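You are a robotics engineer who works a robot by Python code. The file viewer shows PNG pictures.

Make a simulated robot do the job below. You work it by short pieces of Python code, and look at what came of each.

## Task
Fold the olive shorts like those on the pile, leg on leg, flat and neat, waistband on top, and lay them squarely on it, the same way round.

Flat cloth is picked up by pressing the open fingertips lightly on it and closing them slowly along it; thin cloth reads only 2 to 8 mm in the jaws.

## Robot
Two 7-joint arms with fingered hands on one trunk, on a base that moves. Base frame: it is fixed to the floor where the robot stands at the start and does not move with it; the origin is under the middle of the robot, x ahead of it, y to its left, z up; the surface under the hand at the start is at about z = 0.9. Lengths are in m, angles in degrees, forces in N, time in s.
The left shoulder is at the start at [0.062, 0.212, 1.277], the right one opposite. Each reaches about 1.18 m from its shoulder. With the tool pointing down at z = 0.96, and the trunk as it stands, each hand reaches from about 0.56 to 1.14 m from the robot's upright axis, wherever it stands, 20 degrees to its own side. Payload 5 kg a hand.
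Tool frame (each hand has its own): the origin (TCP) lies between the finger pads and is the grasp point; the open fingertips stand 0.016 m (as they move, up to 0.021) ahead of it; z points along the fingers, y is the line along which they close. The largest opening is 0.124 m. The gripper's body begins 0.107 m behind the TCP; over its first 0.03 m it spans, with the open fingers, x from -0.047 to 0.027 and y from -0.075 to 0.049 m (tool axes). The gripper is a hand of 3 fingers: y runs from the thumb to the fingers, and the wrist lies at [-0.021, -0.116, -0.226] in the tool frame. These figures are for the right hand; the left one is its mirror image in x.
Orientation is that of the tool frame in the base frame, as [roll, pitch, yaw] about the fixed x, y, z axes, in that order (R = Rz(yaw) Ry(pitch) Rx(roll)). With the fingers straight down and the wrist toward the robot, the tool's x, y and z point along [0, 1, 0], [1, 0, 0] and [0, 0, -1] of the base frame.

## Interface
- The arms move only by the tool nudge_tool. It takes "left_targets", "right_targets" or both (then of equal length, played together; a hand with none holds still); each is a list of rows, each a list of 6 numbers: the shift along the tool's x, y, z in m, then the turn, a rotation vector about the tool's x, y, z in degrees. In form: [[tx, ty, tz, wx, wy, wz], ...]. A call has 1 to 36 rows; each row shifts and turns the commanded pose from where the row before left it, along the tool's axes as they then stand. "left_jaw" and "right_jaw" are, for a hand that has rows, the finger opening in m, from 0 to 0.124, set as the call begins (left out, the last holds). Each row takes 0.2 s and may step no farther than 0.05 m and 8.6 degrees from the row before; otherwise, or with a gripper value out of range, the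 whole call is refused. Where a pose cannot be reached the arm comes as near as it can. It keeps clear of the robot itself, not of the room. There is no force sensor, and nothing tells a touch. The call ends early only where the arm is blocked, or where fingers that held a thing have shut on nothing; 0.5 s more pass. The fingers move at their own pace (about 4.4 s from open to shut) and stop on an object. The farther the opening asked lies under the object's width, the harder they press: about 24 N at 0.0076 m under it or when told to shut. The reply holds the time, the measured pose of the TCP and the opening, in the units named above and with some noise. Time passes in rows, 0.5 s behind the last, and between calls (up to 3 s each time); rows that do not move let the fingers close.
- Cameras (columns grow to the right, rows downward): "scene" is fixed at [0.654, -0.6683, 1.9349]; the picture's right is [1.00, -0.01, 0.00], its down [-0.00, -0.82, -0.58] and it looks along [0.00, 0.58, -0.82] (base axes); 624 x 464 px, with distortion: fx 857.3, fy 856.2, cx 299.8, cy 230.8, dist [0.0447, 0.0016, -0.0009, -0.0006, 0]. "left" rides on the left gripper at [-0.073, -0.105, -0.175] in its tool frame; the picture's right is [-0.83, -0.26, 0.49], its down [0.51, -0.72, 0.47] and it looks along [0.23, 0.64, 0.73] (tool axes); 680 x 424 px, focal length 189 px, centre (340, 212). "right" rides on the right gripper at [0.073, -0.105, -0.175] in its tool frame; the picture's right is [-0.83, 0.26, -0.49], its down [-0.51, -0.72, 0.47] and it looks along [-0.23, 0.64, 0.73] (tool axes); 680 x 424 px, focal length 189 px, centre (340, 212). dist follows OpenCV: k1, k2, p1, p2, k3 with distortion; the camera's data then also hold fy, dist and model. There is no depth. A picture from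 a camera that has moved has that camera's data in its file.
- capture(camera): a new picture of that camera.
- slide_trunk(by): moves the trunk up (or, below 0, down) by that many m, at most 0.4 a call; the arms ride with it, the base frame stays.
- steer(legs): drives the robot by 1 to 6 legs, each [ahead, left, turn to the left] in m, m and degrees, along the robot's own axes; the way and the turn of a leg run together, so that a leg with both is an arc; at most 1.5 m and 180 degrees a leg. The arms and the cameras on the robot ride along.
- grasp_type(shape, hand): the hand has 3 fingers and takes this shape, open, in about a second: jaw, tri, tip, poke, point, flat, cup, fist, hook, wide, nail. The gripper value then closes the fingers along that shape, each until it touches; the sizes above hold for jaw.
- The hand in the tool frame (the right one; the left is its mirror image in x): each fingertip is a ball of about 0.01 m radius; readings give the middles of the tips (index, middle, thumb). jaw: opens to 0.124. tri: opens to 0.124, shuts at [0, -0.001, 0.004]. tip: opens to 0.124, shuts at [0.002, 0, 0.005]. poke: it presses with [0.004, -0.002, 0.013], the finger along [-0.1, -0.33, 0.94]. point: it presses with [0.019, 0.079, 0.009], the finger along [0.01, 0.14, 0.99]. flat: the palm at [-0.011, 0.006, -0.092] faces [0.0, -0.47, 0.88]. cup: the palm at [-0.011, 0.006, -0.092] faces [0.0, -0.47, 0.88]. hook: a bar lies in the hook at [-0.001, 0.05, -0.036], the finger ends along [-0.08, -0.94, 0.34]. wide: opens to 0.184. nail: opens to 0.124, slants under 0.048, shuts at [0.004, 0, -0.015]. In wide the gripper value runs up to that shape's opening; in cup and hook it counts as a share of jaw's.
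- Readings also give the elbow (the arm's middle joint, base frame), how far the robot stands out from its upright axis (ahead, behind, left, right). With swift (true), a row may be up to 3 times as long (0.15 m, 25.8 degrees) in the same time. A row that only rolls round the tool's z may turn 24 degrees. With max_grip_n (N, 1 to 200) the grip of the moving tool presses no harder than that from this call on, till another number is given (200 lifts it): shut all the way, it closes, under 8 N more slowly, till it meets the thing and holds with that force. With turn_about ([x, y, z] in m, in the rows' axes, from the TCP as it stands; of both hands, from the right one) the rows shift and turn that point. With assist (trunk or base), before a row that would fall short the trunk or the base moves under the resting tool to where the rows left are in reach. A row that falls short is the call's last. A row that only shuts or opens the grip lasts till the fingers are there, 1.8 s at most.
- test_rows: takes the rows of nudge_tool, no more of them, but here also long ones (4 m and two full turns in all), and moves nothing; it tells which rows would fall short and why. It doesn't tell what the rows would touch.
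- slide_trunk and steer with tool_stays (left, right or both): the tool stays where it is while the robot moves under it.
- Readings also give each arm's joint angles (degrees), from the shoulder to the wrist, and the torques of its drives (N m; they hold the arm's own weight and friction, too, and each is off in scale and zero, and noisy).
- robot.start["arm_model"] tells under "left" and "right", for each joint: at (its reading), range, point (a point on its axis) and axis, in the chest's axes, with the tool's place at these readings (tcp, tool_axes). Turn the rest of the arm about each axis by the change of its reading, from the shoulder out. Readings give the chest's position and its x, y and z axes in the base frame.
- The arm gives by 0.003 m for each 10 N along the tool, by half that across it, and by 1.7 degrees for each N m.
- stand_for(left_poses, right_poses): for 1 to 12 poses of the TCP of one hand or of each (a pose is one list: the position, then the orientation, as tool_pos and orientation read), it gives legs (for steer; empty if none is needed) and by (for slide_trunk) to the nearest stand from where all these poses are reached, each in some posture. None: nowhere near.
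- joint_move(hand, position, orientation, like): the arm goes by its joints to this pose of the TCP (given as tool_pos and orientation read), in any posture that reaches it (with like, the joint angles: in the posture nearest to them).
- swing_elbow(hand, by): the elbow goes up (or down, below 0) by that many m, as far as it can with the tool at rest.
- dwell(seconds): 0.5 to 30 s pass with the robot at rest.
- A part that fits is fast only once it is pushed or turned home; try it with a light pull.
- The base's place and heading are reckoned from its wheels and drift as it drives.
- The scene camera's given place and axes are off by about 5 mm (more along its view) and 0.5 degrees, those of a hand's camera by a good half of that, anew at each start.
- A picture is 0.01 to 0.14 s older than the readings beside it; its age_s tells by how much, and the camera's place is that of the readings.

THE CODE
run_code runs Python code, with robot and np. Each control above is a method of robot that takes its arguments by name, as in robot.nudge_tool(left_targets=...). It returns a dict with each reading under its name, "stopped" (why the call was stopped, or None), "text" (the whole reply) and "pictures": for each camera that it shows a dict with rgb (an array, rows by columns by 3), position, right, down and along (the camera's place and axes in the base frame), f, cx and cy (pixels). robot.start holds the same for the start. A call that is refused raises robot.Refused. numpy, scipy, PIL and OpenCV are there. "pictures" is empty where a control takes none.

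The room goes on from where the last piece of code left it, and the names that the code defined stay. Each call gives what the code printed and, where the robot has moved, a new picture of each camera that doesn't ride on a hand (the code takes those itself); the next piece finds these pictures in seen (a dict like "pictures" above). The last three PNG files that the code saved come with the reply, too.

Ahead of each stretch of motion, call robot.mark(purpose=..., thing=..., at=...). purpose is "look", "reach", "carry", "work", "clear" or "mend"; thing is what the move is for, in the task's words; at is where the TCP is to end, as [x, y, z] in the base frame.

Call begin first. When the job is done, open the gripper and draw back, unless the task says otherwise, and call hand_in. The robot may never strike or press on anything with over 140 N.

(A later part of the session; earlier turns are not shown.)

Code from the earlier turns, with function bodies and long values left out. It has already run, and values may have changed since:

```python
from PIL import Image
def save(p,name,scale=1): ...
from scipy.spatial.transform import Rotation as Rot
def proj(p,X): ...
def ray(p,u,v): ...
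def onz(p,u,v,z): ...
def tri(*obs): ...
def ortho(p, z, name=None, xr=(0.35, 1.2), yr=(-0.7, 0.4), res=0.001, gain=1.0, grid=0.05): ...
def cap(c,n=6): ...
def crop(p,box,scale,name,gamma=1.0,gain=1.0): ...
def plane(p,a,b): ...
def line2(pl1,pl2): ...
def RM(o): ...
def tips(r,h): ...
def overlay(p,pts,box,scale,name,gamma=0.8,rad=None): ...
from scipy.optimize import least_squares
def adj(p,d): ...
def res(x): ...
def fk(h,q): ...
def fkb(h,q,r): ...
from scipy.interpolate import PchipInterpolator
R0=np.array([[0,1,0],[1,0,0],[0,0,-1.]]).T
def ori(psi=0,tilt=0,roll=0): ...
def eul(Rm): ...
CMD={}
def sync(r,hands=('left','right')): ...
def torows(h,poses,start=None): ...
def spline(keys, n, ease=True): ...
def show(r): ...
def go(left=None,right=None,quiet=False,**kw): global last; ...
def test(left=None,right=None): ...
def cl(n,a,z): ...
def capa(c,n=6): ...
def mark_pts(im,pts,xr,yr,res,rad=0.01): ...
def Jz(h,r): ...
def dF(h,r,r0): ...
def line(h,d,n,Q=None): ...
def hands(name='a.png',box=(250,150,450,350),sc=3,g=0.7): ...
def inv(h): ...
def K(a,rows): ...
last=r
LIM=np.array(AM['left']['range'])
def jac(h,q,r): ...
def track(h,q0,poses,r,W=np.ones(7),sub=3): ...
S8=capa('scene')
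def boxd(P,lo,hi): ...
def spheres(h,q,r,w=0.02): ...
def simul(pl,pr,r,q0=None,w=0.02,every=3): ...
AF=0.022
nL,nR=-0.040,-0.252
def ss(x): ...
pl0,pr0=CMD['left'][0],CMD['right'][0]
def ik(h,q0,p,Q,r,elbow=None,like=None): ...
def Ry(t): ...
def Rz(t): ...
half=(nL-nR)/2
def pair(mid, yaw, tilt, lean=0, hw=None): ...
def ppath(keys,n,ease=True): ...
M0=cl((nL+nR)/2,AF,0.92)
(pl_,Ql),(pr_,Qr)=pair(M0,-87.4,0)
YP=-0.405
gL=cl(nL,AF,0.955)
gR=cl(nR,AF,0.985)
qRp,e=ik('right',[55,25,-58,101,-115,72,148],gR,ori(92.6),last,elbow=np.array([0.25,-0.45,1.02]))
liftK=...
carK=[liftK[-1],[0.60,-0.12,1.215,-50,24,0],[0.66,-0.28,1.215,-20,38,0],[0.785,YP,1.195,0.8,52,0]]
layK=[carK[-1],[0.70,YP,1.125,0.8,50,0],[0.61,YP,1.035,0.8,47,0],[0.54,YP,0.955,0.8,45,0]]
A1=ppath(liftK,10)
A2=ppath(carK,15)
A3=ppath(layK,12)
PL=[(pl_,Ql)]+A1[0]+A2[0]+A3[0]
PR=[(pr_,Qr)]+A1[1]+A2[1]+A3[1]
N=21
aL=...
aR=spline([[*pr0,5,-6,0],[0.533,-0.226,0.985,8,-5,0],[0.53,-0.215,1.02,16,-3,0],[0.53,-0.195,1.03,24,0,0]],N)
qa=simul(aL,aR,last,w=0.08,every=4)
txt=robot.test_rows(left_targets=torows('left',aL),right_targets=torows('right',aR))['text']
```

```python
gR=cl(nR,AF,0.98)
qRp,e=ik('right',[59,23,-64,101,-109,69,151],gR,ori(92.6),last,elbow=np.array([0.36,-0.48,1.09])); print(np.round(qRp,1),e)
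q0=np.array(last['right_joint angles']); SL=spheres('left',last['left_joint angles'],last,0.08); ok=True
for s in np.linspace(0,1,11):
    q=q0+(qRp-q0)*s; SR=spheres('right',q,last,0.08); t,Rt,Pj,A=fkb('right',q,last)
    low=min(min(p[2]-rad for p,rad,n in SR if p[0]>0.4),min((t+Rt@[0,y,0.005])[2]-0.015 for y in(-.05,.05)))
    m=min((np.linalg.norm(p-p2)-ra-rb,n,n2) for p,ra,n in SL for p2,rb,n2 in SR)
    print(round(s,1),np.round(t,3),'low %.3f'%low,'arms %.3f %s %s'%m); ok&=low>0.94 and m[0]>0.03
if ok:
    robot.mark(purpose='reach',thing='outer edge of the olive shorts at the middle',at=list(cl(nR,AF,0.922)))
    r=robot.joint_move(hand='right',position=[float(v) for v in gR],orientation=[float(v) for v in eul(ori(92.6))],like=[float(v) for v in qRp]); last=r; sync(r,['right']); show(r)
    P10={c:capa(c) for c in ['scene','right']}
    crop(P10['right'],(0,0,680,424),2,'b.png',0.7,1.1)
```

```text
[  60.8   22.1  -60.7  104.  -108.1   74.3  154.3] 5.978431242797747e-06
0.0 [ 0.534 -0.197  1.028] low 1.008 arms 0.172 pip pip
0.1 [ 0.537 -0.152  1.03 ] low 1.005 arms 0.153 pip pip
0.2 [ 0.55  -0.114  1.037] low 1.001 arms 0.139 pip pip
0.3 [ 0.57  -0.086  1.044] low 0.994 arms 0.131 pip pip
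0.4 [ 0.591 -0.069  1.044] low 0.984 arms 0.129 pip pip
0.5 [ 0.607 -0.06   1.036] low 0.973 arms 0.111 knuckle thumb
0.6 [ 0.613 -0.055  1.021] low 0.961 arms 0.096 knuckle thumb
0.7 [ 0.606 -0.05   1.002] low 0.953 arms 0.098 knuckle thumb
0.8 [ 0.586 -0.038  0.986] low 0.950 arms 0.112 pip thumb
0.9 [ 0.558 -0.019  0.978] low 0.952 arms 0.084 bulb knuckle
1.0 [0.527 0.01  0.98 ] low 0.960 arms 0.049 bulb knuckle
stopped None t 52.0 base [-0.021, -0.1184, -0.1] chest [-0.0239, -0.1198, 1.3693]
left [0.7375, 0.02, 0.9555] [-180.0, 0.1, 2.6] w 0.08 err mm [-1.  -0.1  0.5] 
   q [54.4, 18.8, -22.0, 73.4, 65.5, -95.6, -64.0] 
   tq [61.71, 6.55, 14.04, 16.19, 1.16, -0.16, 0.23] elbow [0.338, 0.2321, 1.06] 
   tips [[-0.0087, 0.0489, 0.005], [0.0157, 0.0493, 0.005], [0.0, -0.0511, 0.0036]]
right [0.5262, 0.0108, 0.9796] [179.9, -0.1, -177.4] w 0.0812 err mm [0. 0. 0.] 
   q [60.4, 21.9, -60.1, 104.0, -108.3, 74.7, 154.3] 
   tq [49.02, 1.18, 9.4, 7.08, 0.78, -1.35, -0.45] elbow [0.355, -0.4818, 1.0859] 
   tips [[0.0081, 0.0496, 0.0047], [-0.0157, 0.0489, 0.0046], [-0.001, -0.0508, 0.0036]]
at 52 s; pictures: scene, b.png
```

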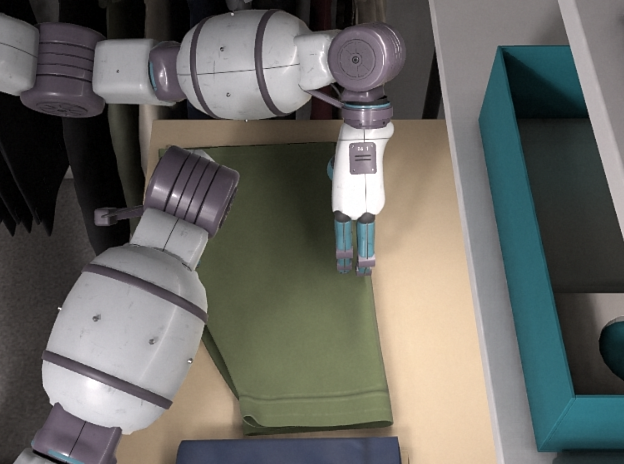

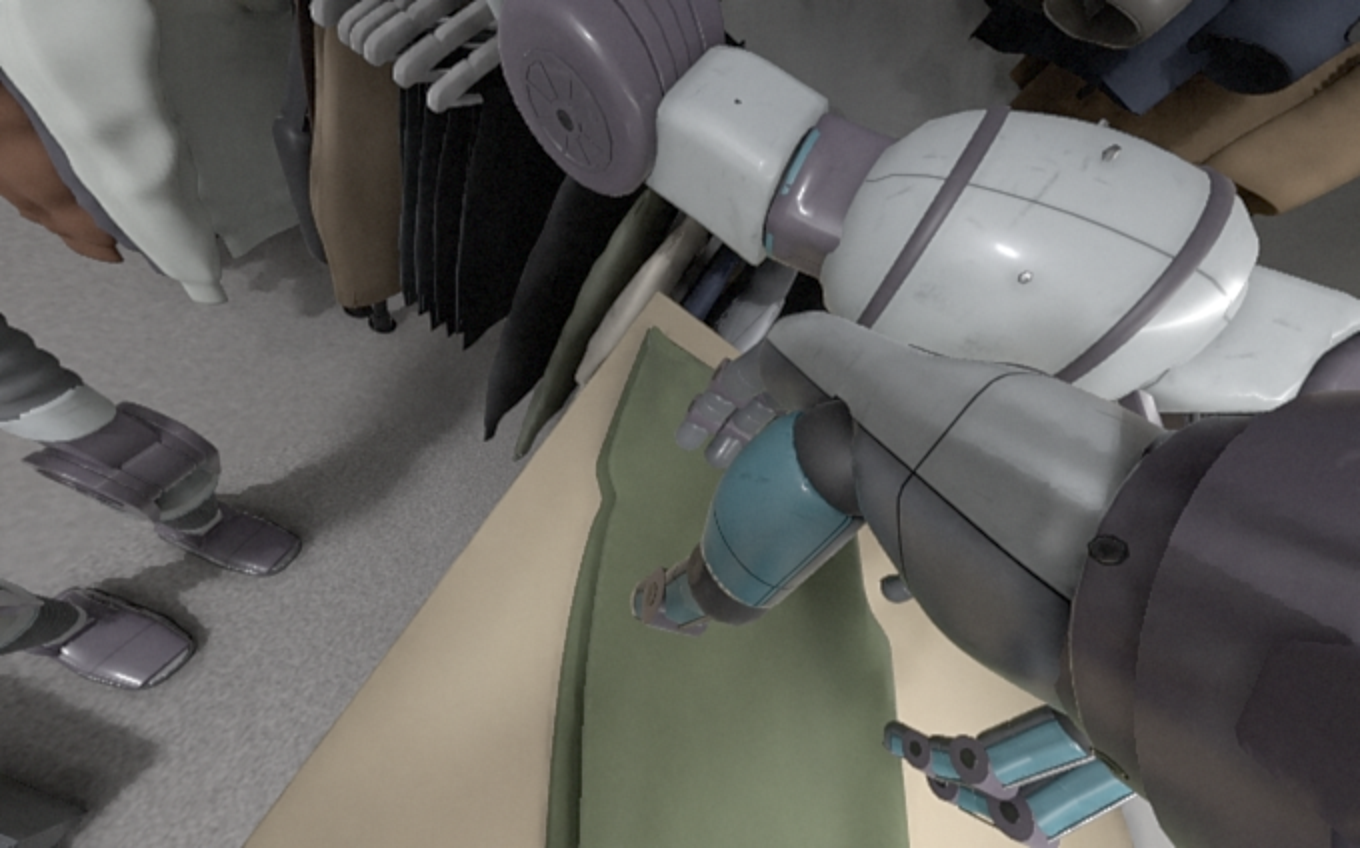

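```python
def camgap(q):
    t,Rt,Pj,A=fkb('left',q,last); c=t+Rt@np.array([-0.073,-0.105,-0.175]); d=c-Pj[5]; al=d@A[4]
    return round(float(al),3),round(float(np.linalg.norm(d-al*A[4])),3)
print('now',camgap(last['left_joint angles']))
liftK=[[*M0,-87.4,0,0],[M0[0]-0.028,M0[1],0.99,-86,4,0],[M0[0]-0.055,M0[1],1.09,-82,12,0],[M0[0]-0.065,M0[1]-0.01,1.2,-76,20,0]]
carK=[liftK[-1],[0.60,-0.12,1.215,-50,30,0],[0.66,-0.28,1.215,-20,41,0],[0.785,YP,1.195,0.8,52,0]]
layK=[carK[-1],[0.70,YP,1.125,0.8,50,0],[0.61,YP,1.035,0.8,47,0],[0.54,YP,0.955,0.8,45,0]]
A1=ppath(liftK,10);A2=ppath(carK,15);A3=ppath(layK,9)
PL=[(pl_,Ql)]+A1[0]+A2[0]+A3[0]; PR=[(pr_,Qr)]+A1[1]+A2[1]+A3[1]
print([camgap(o[0]) for o in track('left',last['left_joint angles'],PL,last)[:16]])
simul(PL,PR,last,every=4)
test(PL+[(PL[-1][0]+[-0.07,0,0.02],PL[-1][1])],PR+[(PR[-1][0]+[-0.07,0,0.02],PR[-1][1])])
xr=(0.42,0.85);yr=(-0.2,0.25);TT=np.vstack([tips(last,'left'),tips(last,'right')])
a=mark_pts(ortho(P10['right'],0.91,xr=xr,yr=yr,res=0.0007,gain=1.5),TT,xr,yr,0.0007); b=mark_pts(ortho(S8,0.91,xr=xr,yr=yr,res=0.0007,gain=1.3),TT,xr,yr,0.0007)
Image.fromarray(np.hstack([a,b])).save('a.png')
```

```text
now (0.098, 0.043)
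[(0.098, 0.045), (0.098, 0.045), (0.098, 0.045), (0.098, 0.045), (0.097, 0.046), (0.096, 0.049), (0.093, 0.054), (0.09, 0.058), (0.087, 0.063), (0.084, 0.067), (0.082, 0.07), (0.078, 0.074), (0.073, 0.079), (0.066, 0.085), (0.058, 0.091), (0.048, 0.097)]
0 [ 53  18 -22  71  65 -93 -67] [0.33 0.23 1.05] 0.000 [  57   22  -62  101 -111   71  150] [ 0.34 -0.48  1.06] 0.000  | 0.041 elbow-clothes | 0.078 thumbbase-table | arms 0.058 bulb-knuckle
4 [ 51  21 -18  82  70 -98 -58] [0.32 0.25 1.05] 0.000 [  63   22  -62  108 -109   80  159] [ 0.37 -0.48  1.1 ] 0.000  | 0.021 elbow-clothes | 0.131 elbow-table | arms 0.063 bulb-knuckle
8 [  52   22   -7   95   78 -100  -43] [0.32 0.26 1.06] 0.000 [ 77  17 -60 112 -99  98 166] [ 0.43 -0.44  1.2 ] 0.000  | 0.007 elbow-clothes | 0.206 elbow-pile | arms 0.091 bulb-knuckle
12 [ 52  20  -4 101  75 -95 -33] [0.32 0.25 1.05] 0.000 [ 83  19 -58 112 -91 106 158] [ 0.44 -0.46  1.24] 0.000  | 0.019 elbow-clothes | 0.224 bulb-shelf | arms 0.117 cam-knuckle
16 [ 45  13  -7 115  50 -81 -14] [0.29 0.19 1.  ] 0.000 [ 84  31 -57 113 -89 114 126] [ 0.41 -0.56  1.26] 0.000  | 0.079 elbow-clothes | 0.206 wrist-boxes | arms 0.117 cam-knuckle
20 [ 37  -7 -22 119  -5 -67   7] [0.24 0.02 0.96] 0.000 [ 84  49 -57 109 -99 111  70] [ 0.32 -0.67  1.29] 0.000  | 0.076 pip-shelf | 0.150 thumb-shelf | arms 0.117 cam-knuckle
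24 [ 36 -21 -26 101 -43 -51  25] [ 0.21 -0.09  0.98] 0.000 [  84   52  -58   93 -108   98   35] [ 0.3  -0.69  1.29] 0.000  | 0.031 pip-shelf | 0.050 thumbbase-shelf | arms 0.117 cam-knuckle
28 [ 25 -21 -31 104 -53 -48  31] [ 0.14 -0.1   0.95] 0.000 [  76   59  -58  102 -108   93   36] [ 0.25 -0.73  1.27] 0.000  | 0.118 pip-shelf | 0.108 wrist-shelf | arms 0.117 cam-knuckle
32 [  5 -16 -38 111 -65 -44  42] [-0.02 -0.06  0.91] 0.000 [  62   71  -62  118 -111   81   44] [ 0.15 -0.77  1.26] 0.000  | 0.078 thumbbase-pile | 0.093 knuckle-pile | arms 0.117 cam-knuckle
34 [  0 -14 -40 111 -70 -43  48] [-0.06 -0.05  0.91] 0.000 [  58   73  -64  120 -113   78   46] [ 0.13 -0.78  1.26] 0.000  | 0.060 thumbbase-table | 0.069 knuckle-pile | arms 0.117 cam-knuckle
every row is in reach
left fingertips at the last pose, as now bent (base frame): [[0.507, -0.307, 1.007], [0.507, -0.283, 1.007], [0.435, -0.299, 0.937]]
right fingertips at the last pose, as now bent (base frame): [[0.441, -0.52, 0.938], [0.441, -0.496, 0.938], [0.511, -0.51, 1.009]]
at 52 s; pictures: scene, a.png
```

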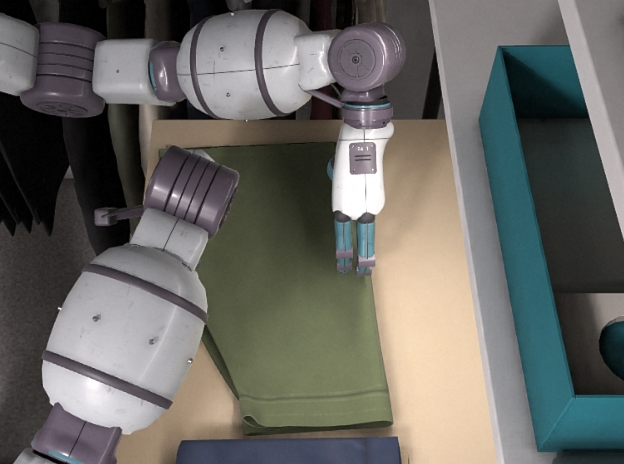

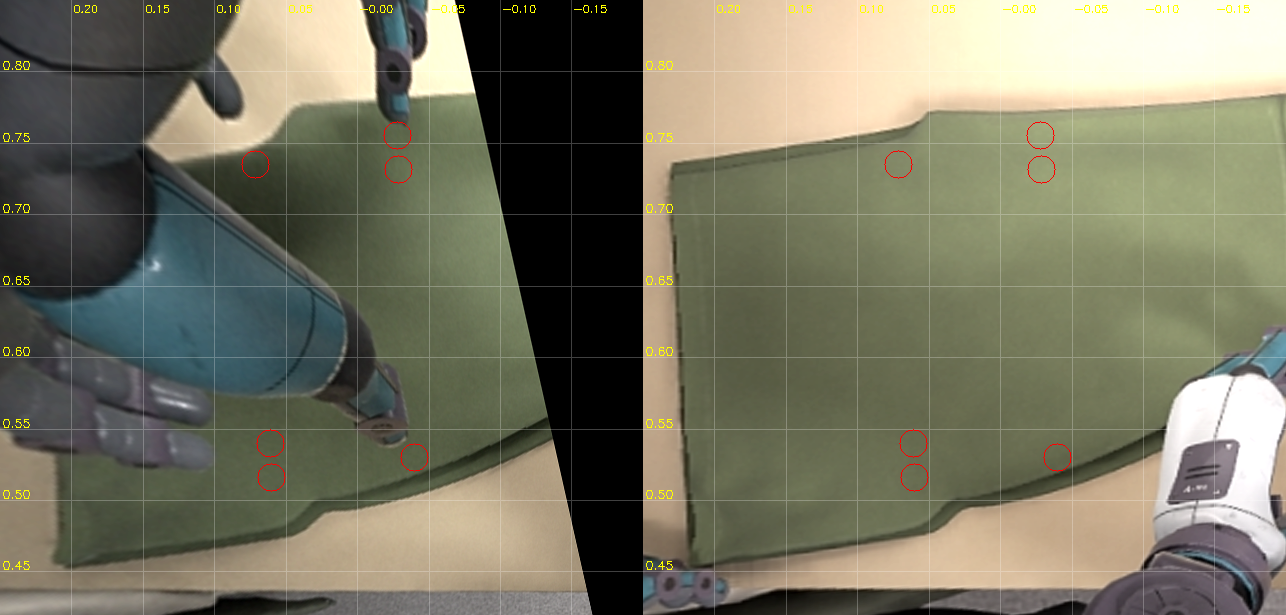

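```python
nR=-0.249; half=(nL-nR)/2; M0=cl((nL+nR)/2,AF,0.92)
rb0=last
tL,tR=cl(nL,AF,0.925),cl(nR,AF,0.925)
pL=spline([[*CMD['left'][0],-87.4,0,0],[*tL,-87.4,0,0]],6); pR=spline([[*CMD['right'][0],92.6,0,0],[*tR,92.6,0,0]],6)
r=go(pL,pR); r1=r
print(dF('left',r,rb0),dF('right',r,rb0))
```

```text
stopped None t 53.7 base [-0.021, -0.1184, -0.1] chest [-0.0239, -0.1199, 1.3694]
left [0.7377, 0.0199, 0.9259] [-180.0, 0.0, 2.6] w 0.08 err mm [-0.8 -0.2  0.9] 
   q [53.2, 18.5, -22.4, 71.6, 64.9, -93.5, -66.1] 
   tq [58.85, 6.62, 12.0, 16.45, 1.25, 0.1, 0.27] elbow [0.332, 0.23, 1.052] 
   tips [[-0.0087, 0.0489, 0.005], [0.0157, 0.0493, 0.005], [0.0, -0.0511, 0.0036]]
right [0.5304, 0.0102, 0.9258] [179.9, -0.1, -177.4] w 0.0812 err mm [ 0.7 -0.4  0.8] 
   q [57.3, 21.8, -61.5, 100.7, -110.2, 71.4, 150.3] 
   tq [47.32, 1.82, 9.6, 7.56, 0.76, -1.34, -0.47] elbow [0.339, -0.481, 1.0671] 
   tips [[0.0081, 0.0496, 0.0047], [-0.0157, 0.0489, 0.0046], [-0.001, -0.0508, 0.0036]]
[-0.4  2.   2.7] [ 0.1  0.3 -0.2]
at 54 s; pictures: scene
```

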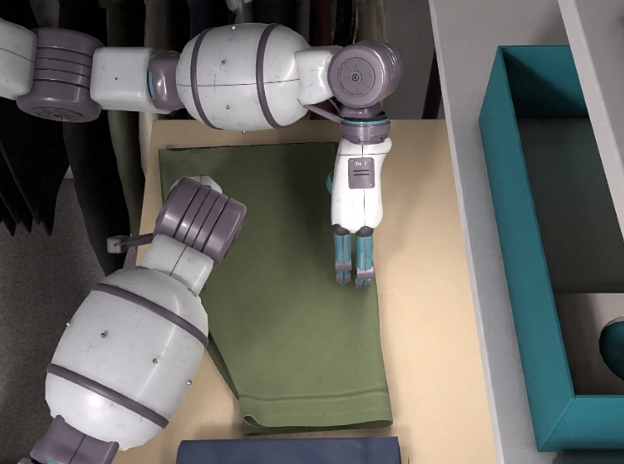

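```python
r=go(line('left',[0,0,-0.007],2),line('right',[0,0,-0.007],2))
print(dF('left',r,r1),dF('right',r,r1))
p=capa('right',4); crop(p,(200,130,560,424),3,'a.png',0.7,1.2)
```

```text
stopped None t 54.6 base [-0.021, -0.1184, -0.1] chest [-0.0249, -0.1201, 1.3694]
left [0.7378, 0.0198, 0.9214] [179.7, -0.1, 2.5] w 0.0803 err mm [-0.7 -0.3  3.4] 
   q [52.9, 18.5, -22.3, 71.1, 65.0, -93.0, -66.7] 
   tq [53.99, 7.8, 10.24, 13.93, 0.56, 0.04, 0.1] elbow [0.3307, 0.229, 1.051] 
   tips [[-0.0087, 0.0489, 0.005], [0.0158, 0.0488, 0.0046], [0.0, -0.0511, 0.0036]]
right [0.5294, 0.0099, 0.9195] [179.9, -0.1, -177.4] w 0.0812 err mm [-0.3 -0.7  1.5] 
   q [56.8, 21.8, -61.7, 100.3, -110.5, 70.9, 149.9] 
   tq [45.97, 1.98, 8.41, 7.73, 0.84, -1.1, -0.38] elbow [0.3371, -0.4809, 1.0641] 
   tips [[0.0081, 0.0496, 0.0047], [-0.0157, 0.0489, 0.0046], [-0.001, -0.0508, 0.0036]]
[-0.5 -0.1  6.3] [ 1.1 -0.1  1.5]
at 55 s; pictures: scene, a.png
```

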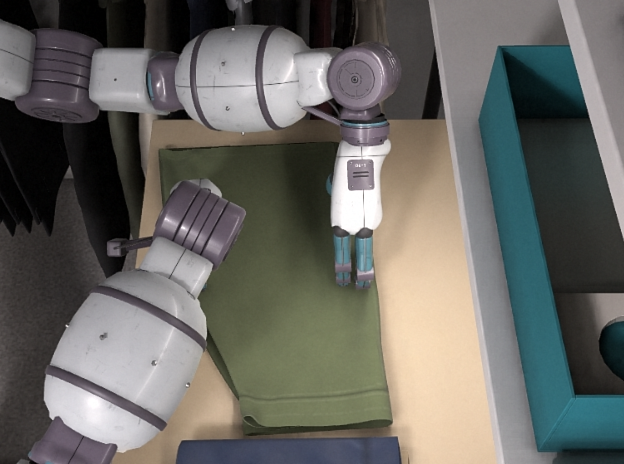

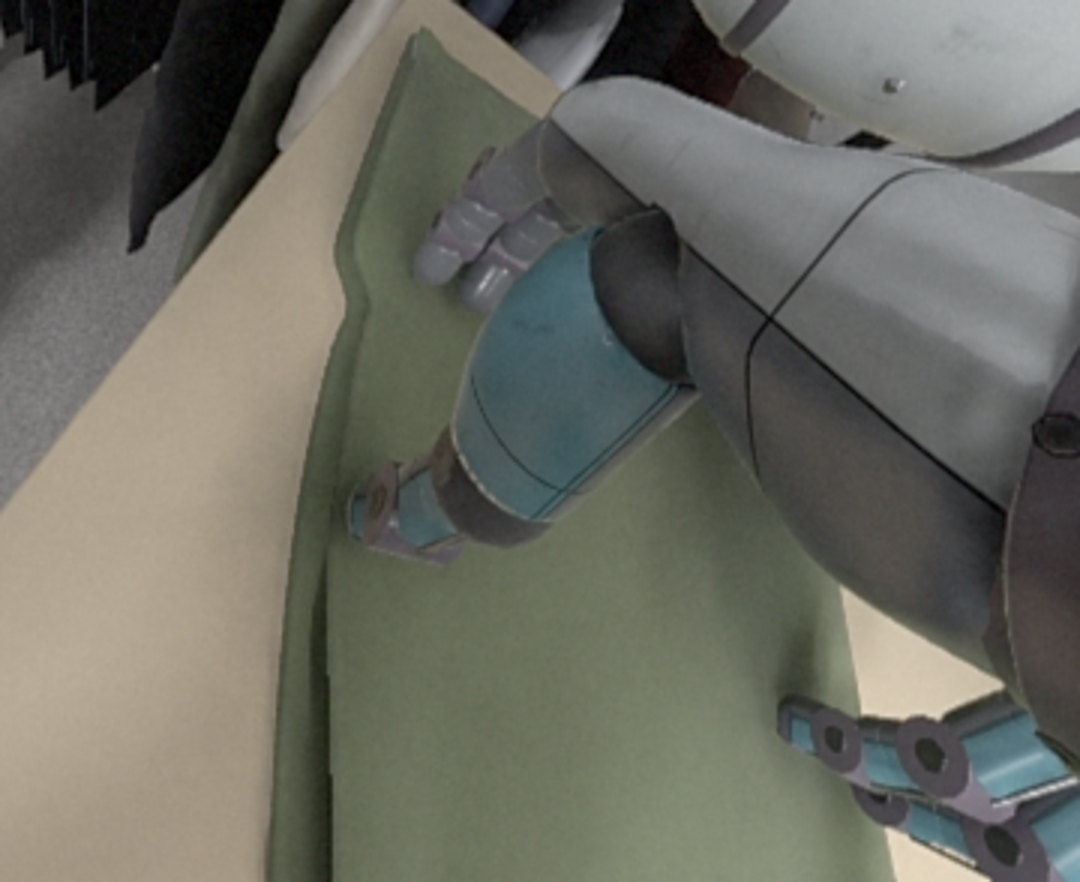

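```python
robot.mark(purpose='work',thing='pinch the olive shorts along the middle fold line',at=list(cl(nL,AF,0.916)))
r=go(line('left',[0,0,-0.0015],1),line('right',[0,0,-0.0035],1),quiet=True)
print(dF('left',r,r1),dF('right',r,r1))
pL=line('left',[0,0,-0.001],15); pR=line('right',[0,0,-0.001],15)
pL+=[pL[-1]]*2; pR+=[pR[-1]]*2
r=go(pL,pR,left_jaw=0.0,right_jaw=0.0)
print(dF('left',r,r1),dF('right',r,r1))
p=capa('right',4); crop(p,(200,130,560,424),3,'a.png',0.7,1.2)
S11=capa('scene'); crop(S11,(110,110,450,450),3,'b.png',0.8,1.2)
```

```text
[0.6 0.9 9.9] [1.2 0.6 4.6]
stopped None t 63.2 base [-0.021, -0.1184, -0.1] chest [-0.0255, -0.1206, 1.3695]
left [0.7376, 0.0191, 0.9211] [179.8, -0.1, 2.6] w 0.0059 err mm [-0.9 -1.   5.6] 
   q [53.0, 18.4, -22.4, 71.0, 64.9, -93.0, -66.8] 
   tq [50.76, 6.67, 10.81, 13.7, 0.26, -0.64, 0.14] elbow [0.3319, 0.2288, 1.051] 
   tips [[-0.0105, 0.0098, 0.0058], [0.0151, 0.0167, 0.0033], [-0.0016, -0.0092, 0.0023]]
right [0.5298, 0.009, 0.9183] [-179.7, 0.2, -177.5] w 0.0 err mm [ 0.1 -1.6  4.8] 
   q [56.9, 21.7, -61.9, 100.2, -110.9, 71.0, 150.0] 
   tq [41.02, 1.09, 6.33, 5.3, 0.36, -1.15, -0.6] elbow [0.3381, -0.4801, 1.0641] 
   tips [[0.0083, 0.0013, 0.0035], [-0.0152, 0.0021, 0.0039], [-0.0011, -0.0188, 0.0046]]
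[ 1.5 -1.2  7.4] [-0.2 -3.   8.6]
at 63 s; pictures: scene, a.png, b.png
```

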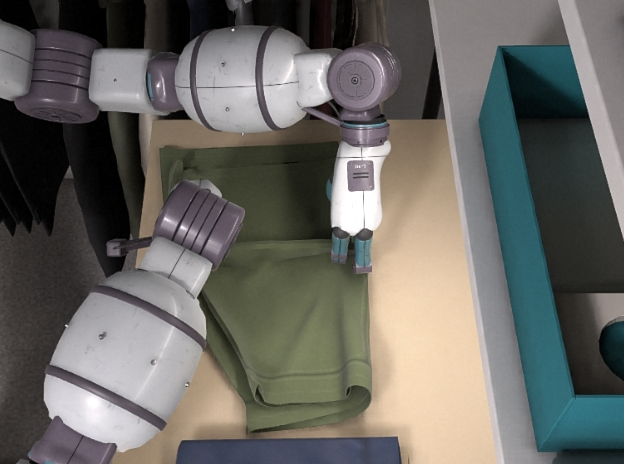

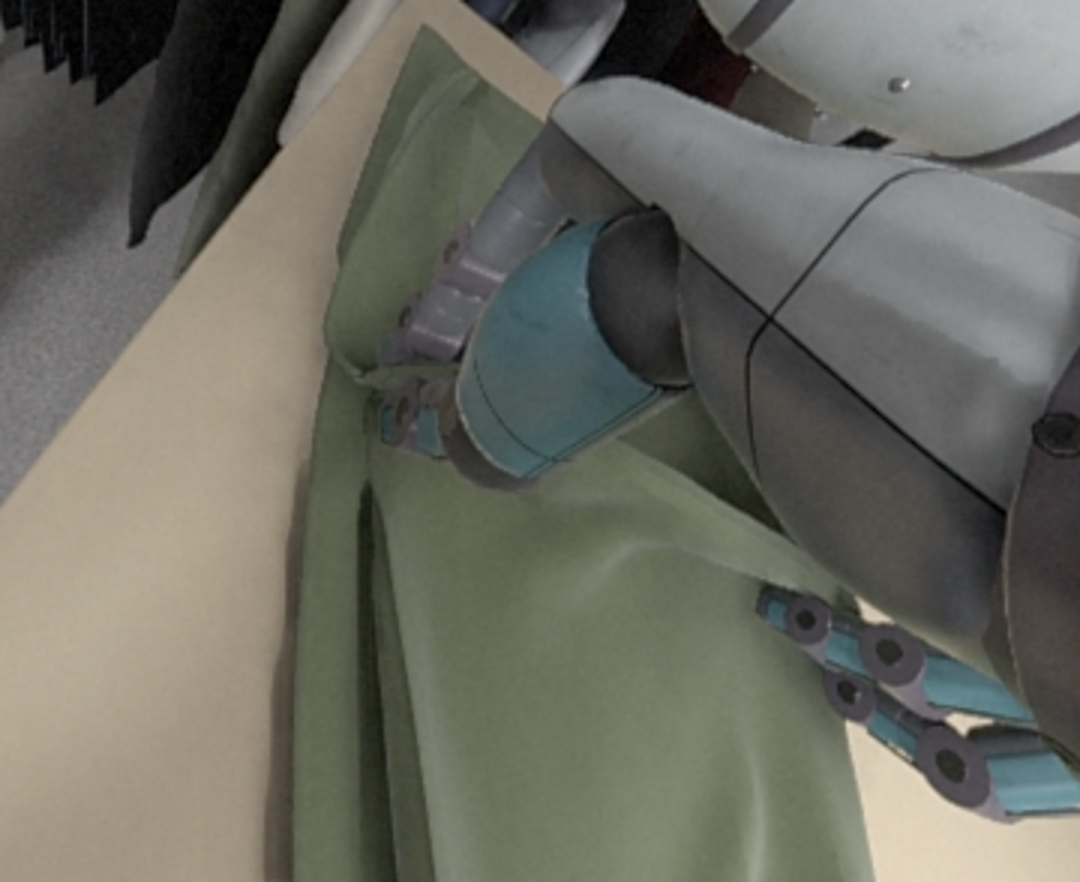

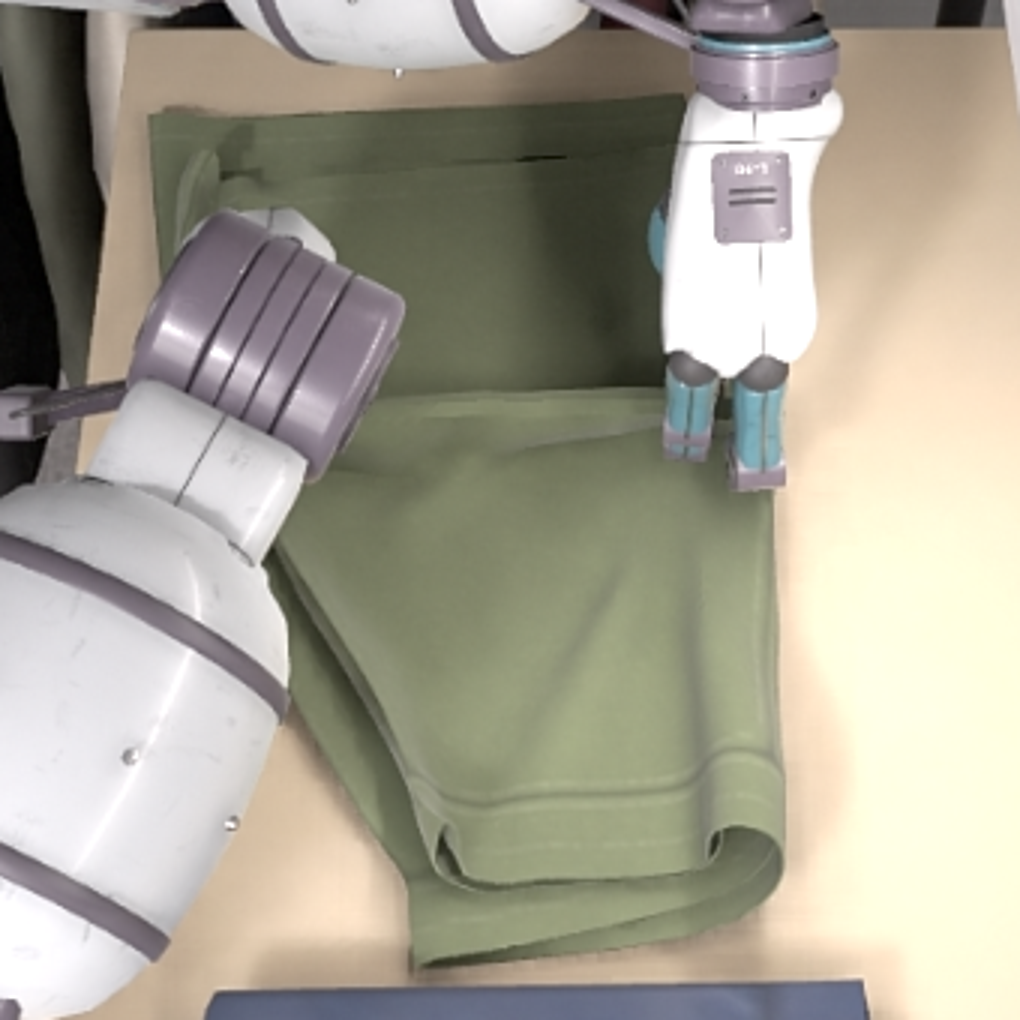

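```python
robot.mark(purpose='mend',thing='spread the ridge in the top leg of the olive shorts',at=list(cl(nL,AF,0.917)))
pL=line('left',[0,0,0.002],15); pR=line('right',[0.005,0,0.001],15)
r=go(pL,pR,left_jaw=0.08,right_jaw=0.08)
print(dF('left',r,r1),dF('right',r,r1))
R12=capa('right',4); crop(R12,(200,130,560,424),3,'a.png',0.7,1.2)
S12=capa('scene'); crop(S12,(110,110,450,450),3,'b.png',0.8,1.2)
xr=(0.42,0.85);yr=(-0.28,0.28);TT=np.vstack([tips(last,'left'),tips(last,'right')])
a=mark_pts(ortho(R12,0.905,xr=xr,yr=yr,res=0.0007,gain=1.5),TT,xr,yr,0.0007); b=mark_pts(ortho(S12,0.905,xr=xr,yr=yr,res=0.0007,gain=1.3),TT,xr,yr,0.0007)
Image.fromarray(np.hstack([a,b])).save('c.png')
```

```text
stopped None t 67.7 base [-0.021, -0.1184, -0.1] chest [-0.0252, -0.1203, 1.3695]
left [0.7374, 0.0186, 0.921] [179.7, -0.2, 2.5] w 0.0415 err mm [-1.1 -1.5  3.5] 
   q [52.9, 18.4, -22.4, 71.2, 64.9, -92.9, -66.8] 
   tq [54.11, 9.86, 10.68, 12.18, 0.0, -0.37, 0.05] elbow [0.331, 0.229, 1.051] 
   tips [[-0.0076, 0.0297, 0.0052], [0.0145, 0.0297, 0.0056], [0.0001, -0.0315, 0.0029]]
right [0.533, 0.0108, 0.9181] [179.9, 0.1, -177.3] w 0.0431 err mm [-1.7  0.2  3.6] 
   q [56.9, 21.6, -61.7, 99.7, -110.4, 70.8, 149.3] 
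   tq [46.23, 2.82, 8.32, 4.65, -0.32, -0.83, -0.66] elbow [0.3381, -0.479, 1.0639] 
   tips [[0.0083, 0.0264, 0.0048], [-0.0153, 0.0309, 0.0046], [0.0009, -0.0327, 0.0031]]
[ 0.  -2.7  7.4] [-2.4  0.9  5.5]
at 68 s; pictures: scene, a.png, b.png, c.png
```

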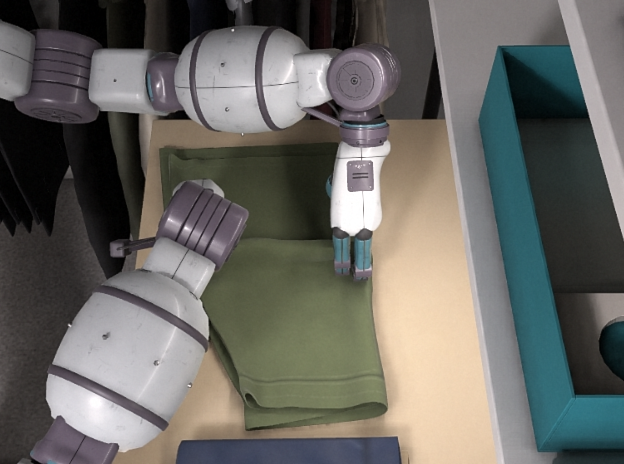

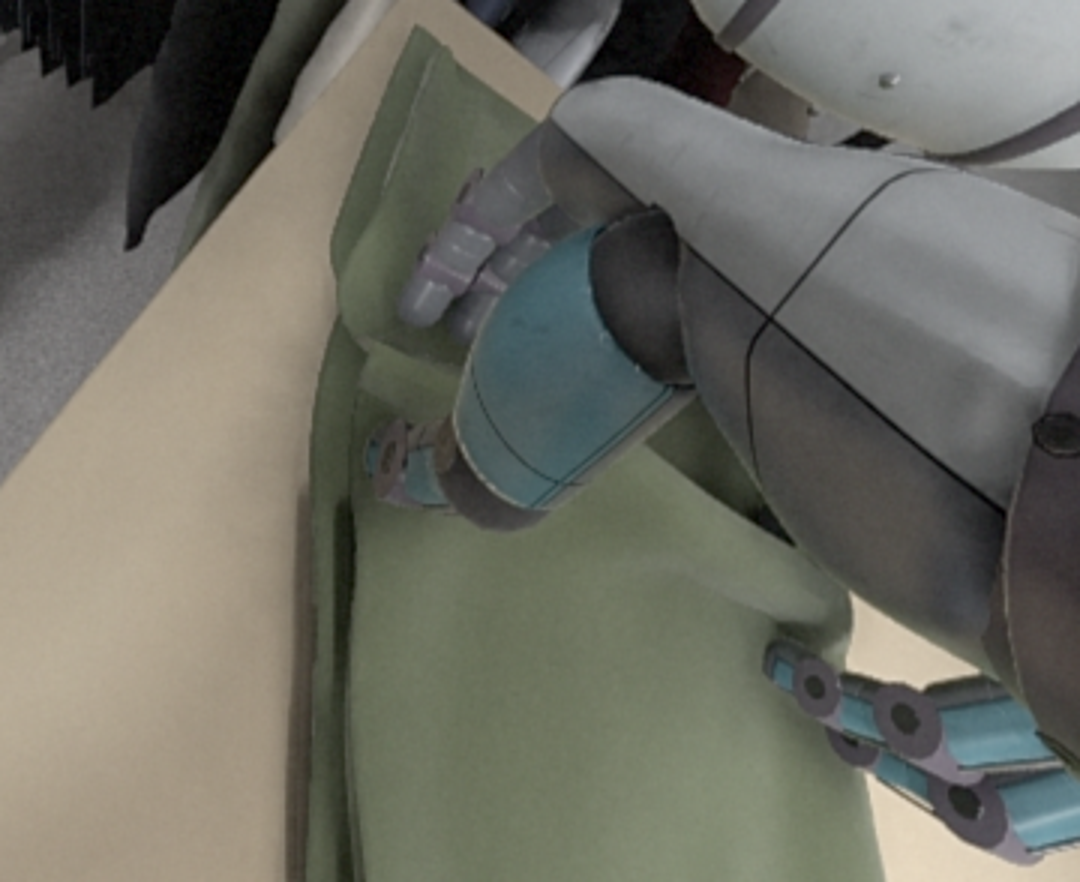

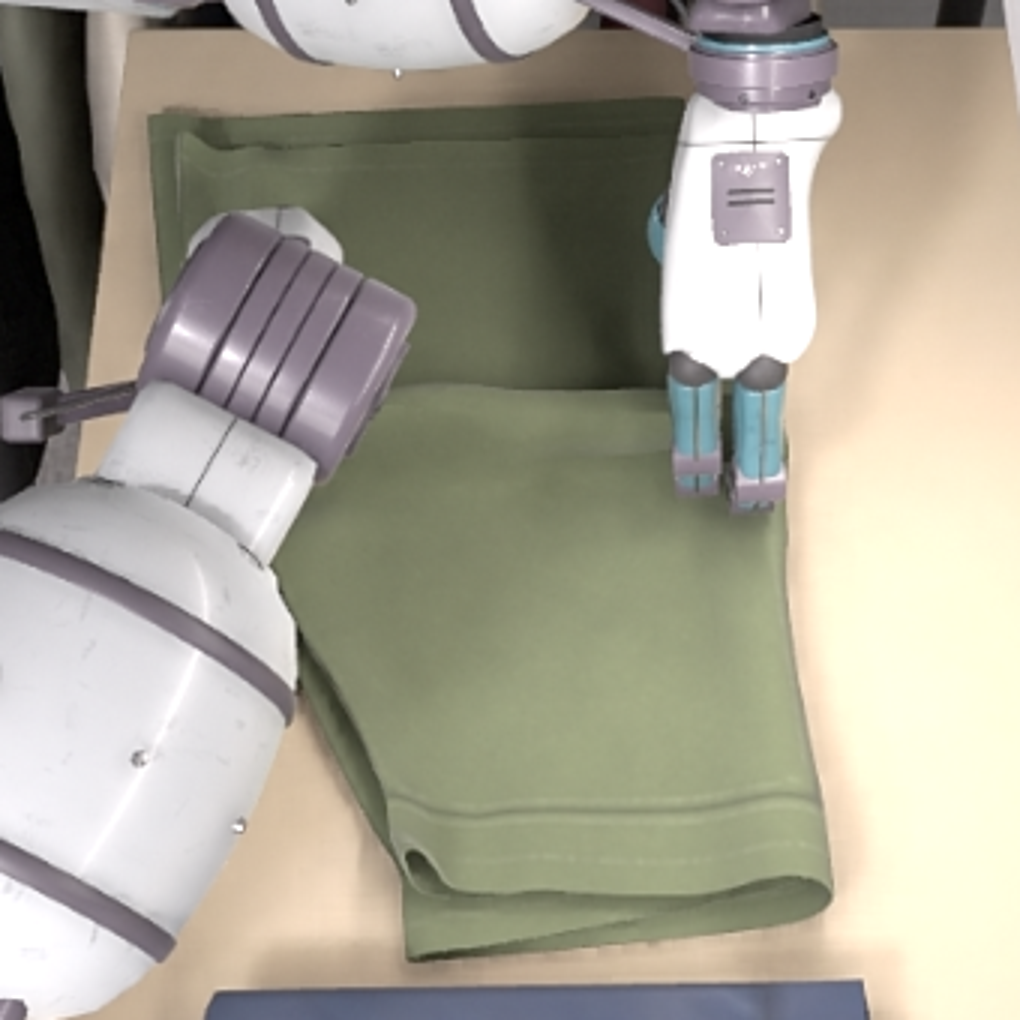

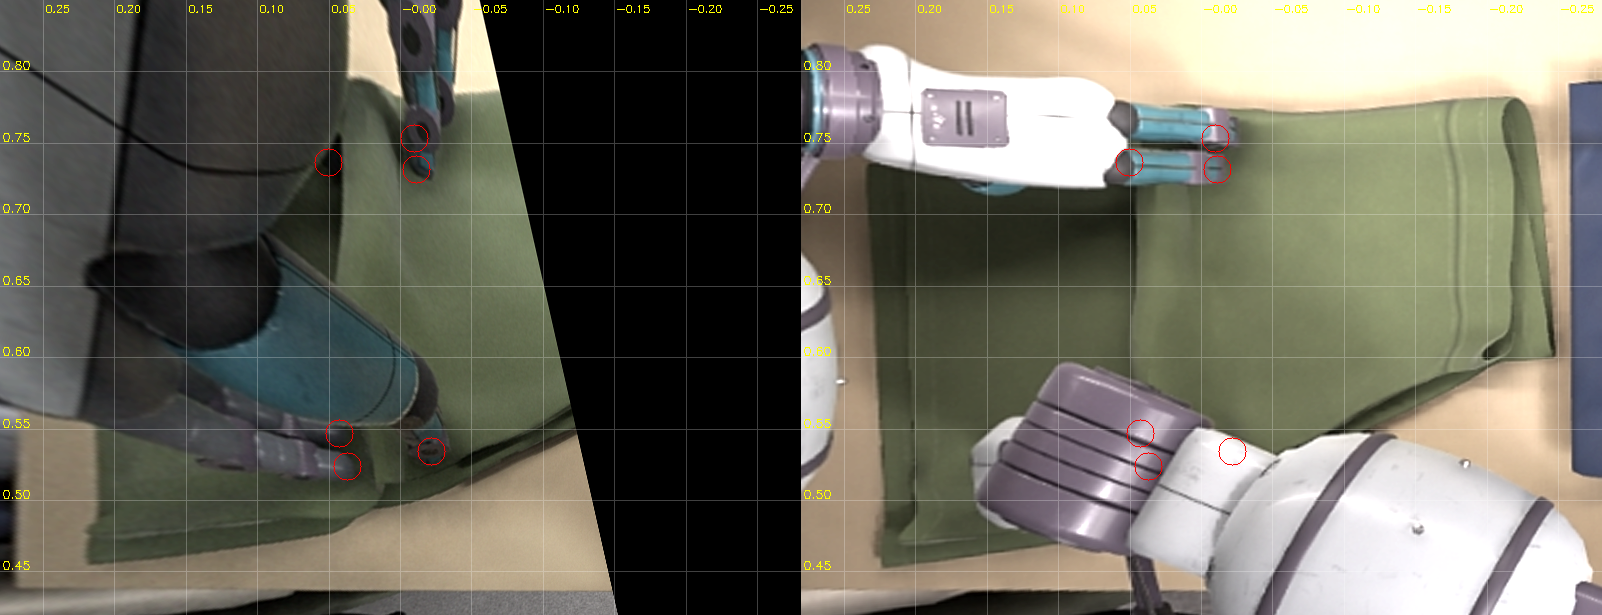

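```python
pL=line('left',[0,0,0.0005],8); pR=line('right',[0,0,0.0005],8)
r=go(pL,pR,left_jaw=0.08,right_jaw=0.08)
print(dF('left',r,r1),dF('right',r,r1))
def look(z=0.905):
    global R12,S12
    R12=capa('right',4); crop(R12,(200,130,560,424),3,'a.png',0.7,1.2)
    S12=capa('scene'); crop(S12,(110,110,450,450),3,'b.png',0.8,1.2)
    xr=(0.42,0.85);yr=(-0.28,0.28);TT=np.vstack([tips(last,'left'),tips(last,'right')])
    a=mark_pts(ortho(R12,z,xr=xr,yr=yr,res=0.0007,gain=1.5),TT,xr,yr,0.0007); b=mark_pts(ortho(S12,z,xr=xr,yr=yr,res=0.0007,gain=1.3),TT,xr,yr,0.0007)
    Image.fromarray(np.hstack([a,b])).save('c.png')
look()
```

```text
stopped None t 69.3 base [-0.021, -0.1184, -0.1] chest [-0.0251, -0.1205, 1.3695]
left [0.737, 0.0184, 0.9211] [179.8, -0.2, 2.5] w 0.0415 err mm [-1.5 -1.7  3.1] 
   q [52.9, 18.4, -22.4, 71.2, 64.9, -92.9, -66.6] 
   tq [54.75, 9.69, 11.33, 14.47, 0.21, -0.39, 0.16] elbow [0.331, 0.229, 1.051] 
   tips [[-0.0076, 0.0297, 0.0052], [0.0145, 0.0297, 0.0056], [0.0002, -0.0309, 0.0028]]
right [0.5332, 0.0109, 0.918] [179.9, 0.1, -177.3] w 0.0431 err mm [-1.5  0.3  3. ] 
   q [56.9, 21.6, -61.7, 99.7, -110.4, 70.8, 149.3] 
   tq [45.9, 3.19, 7.62, 5.37, -0.29, -0.89, -0.78] elbow [0.3381, -0.479, 1.0639] 
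   tips [[0.0083, 0.0264, 0.0048], [-0.0153, 0.0309, 0.0046], [0.0009, -0.0327, 0.0031]]
[ 0.4 -3.   4.3] [-2.2  0.4  6.1]
at 70 s; pictures: scene, a.png, b.png, c.png
```

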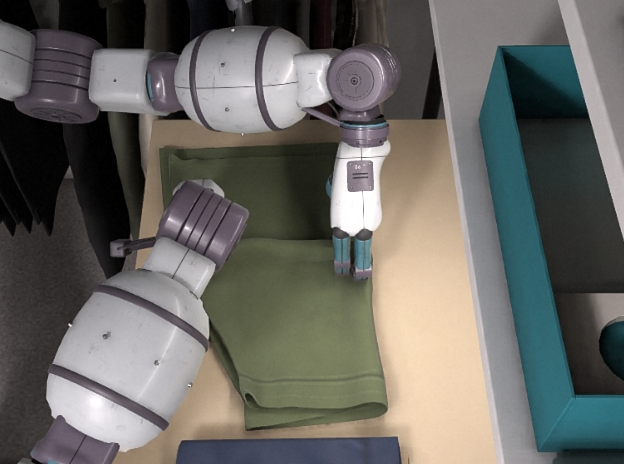

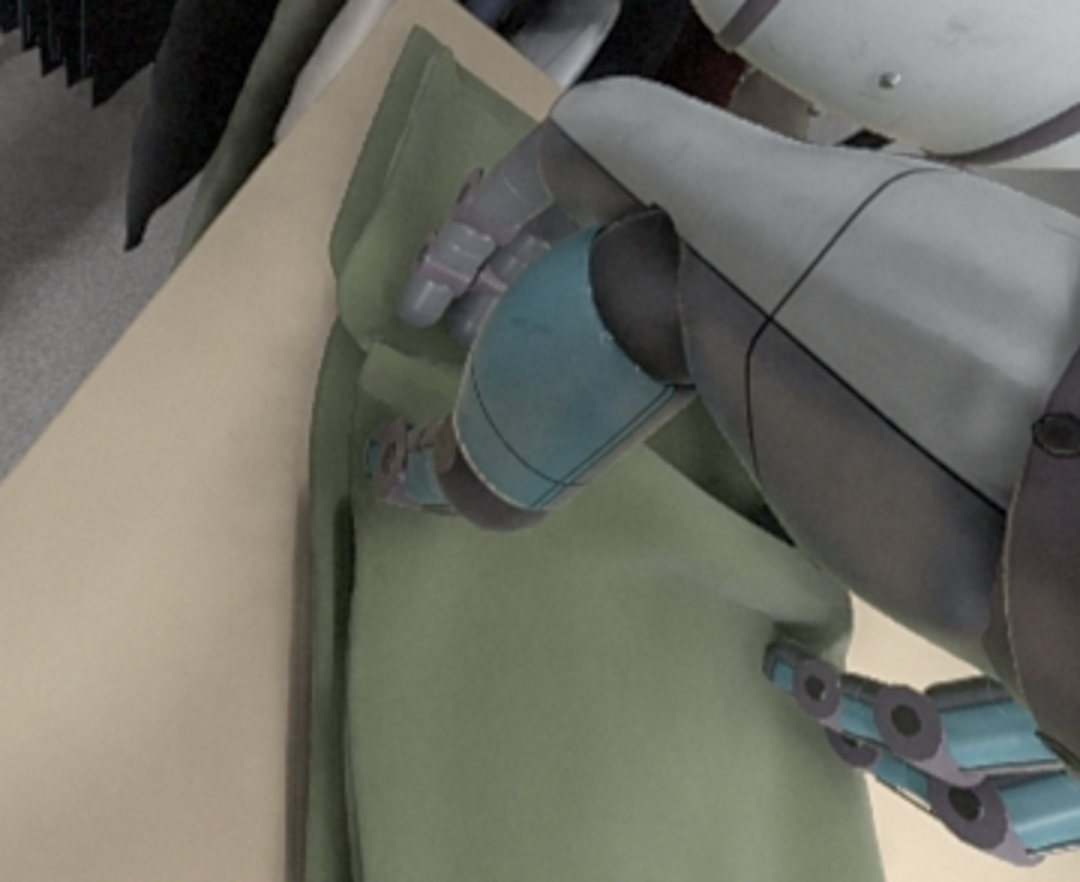

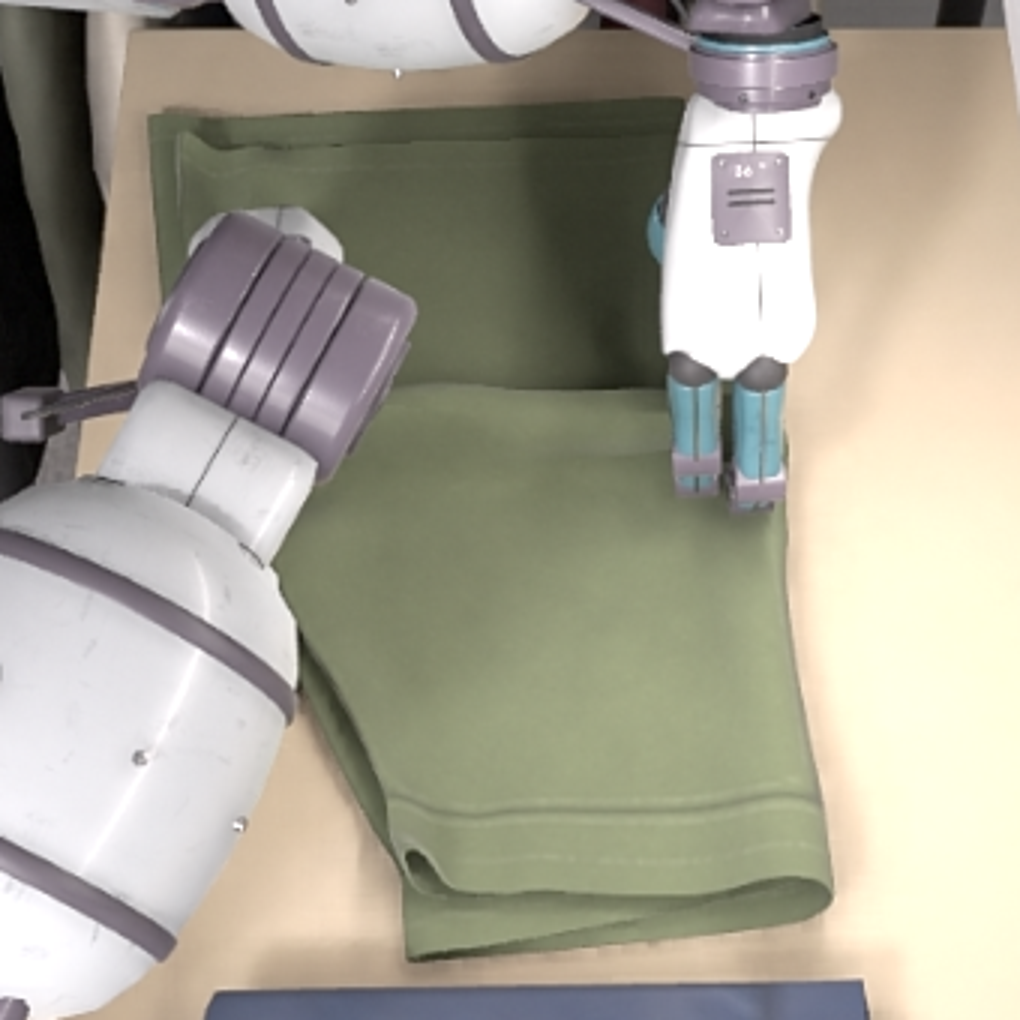

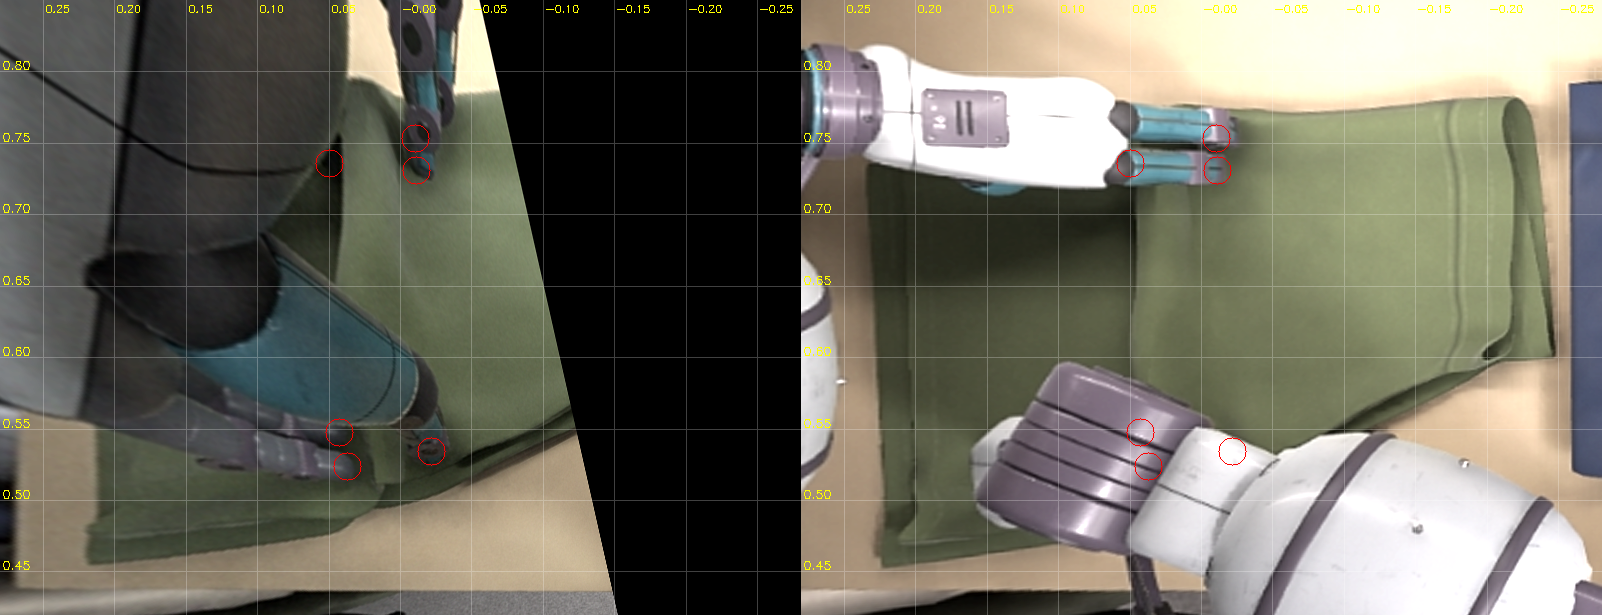

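```python
pL=line('left',[0,0,0.002],3); pR=line('right',[0,0,0.002],3)
pL+=[pL[-1]]*6; pR+=[pR[-1]]*6
r=go(pL,pR,left_jaw=0.085,right_jaw=0.085)
print(dF('left',r,r1),dF('right',r,r1)); print(r['text'][-300:])
look()
```

```text
stopped None t 72.3 base [-0.021, -0.1184, -0.1] chest [-0.0244, -0.1201, 1.3694]
left [0.7375, 0.02, 0.9213] [180.0, 0.0, 2.6] w 0.0632 err mm [-1.  -0.1  1.3] 
   q [53.0, 18.5, -22.5, 71.2, 64.8, -93.2, -66.5] 
   tq [56.91, 6.47, 11.3, 15.78, 0.83, 0.21, 0.25] elbow [0.331, 0.229, 1.051] 
   tips [[-0.0079, 0.0422, 0.0051], [0.0151, 0.0421, 0.0034], [0.0007, -0.0412, 0.0033]]
right [0.5348, 0.0108, 0.9192] [180.0, 0.1, -177.4] w 0.0521 err mm [0.1 0.2 2.2] 
   q [57.1, 21.5, -61.6, 99.7, -110.4, 70.9, 149.4] 
   tq [46.29, 2.68, 8.6, 6.9, 0.61, -0.91, -0.41] elbow [0.3391, -0.479, 1.0649] 
   tips [[0.0095, 0.0345, 0.0045], [-0.0156, 0.0371, 0.0053], [-0.0001, -0.034, 0.0024]]
[-0.8  0.1  2.8] [0.5 0.9 1.9]
w a turn about the tool's z of: [40.0, -90.0]
trunk travel left (down, up): [-0.548, 0.015]
robot x, y, heading: [-0.021, -0.1184, -0.1]
stands out: [0.83, 0.26, 0.44, 0.44]
chest position: [-0.0244, -0.1201, 1.3694]
chest axes: [[0.9837, -0.0025, -0.18], [0.0026, 1.0, 0.0], [0.18, -0.0005, 0.9837]]
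at 72 s; pictures: scene, a.png, b.png, c.png
```

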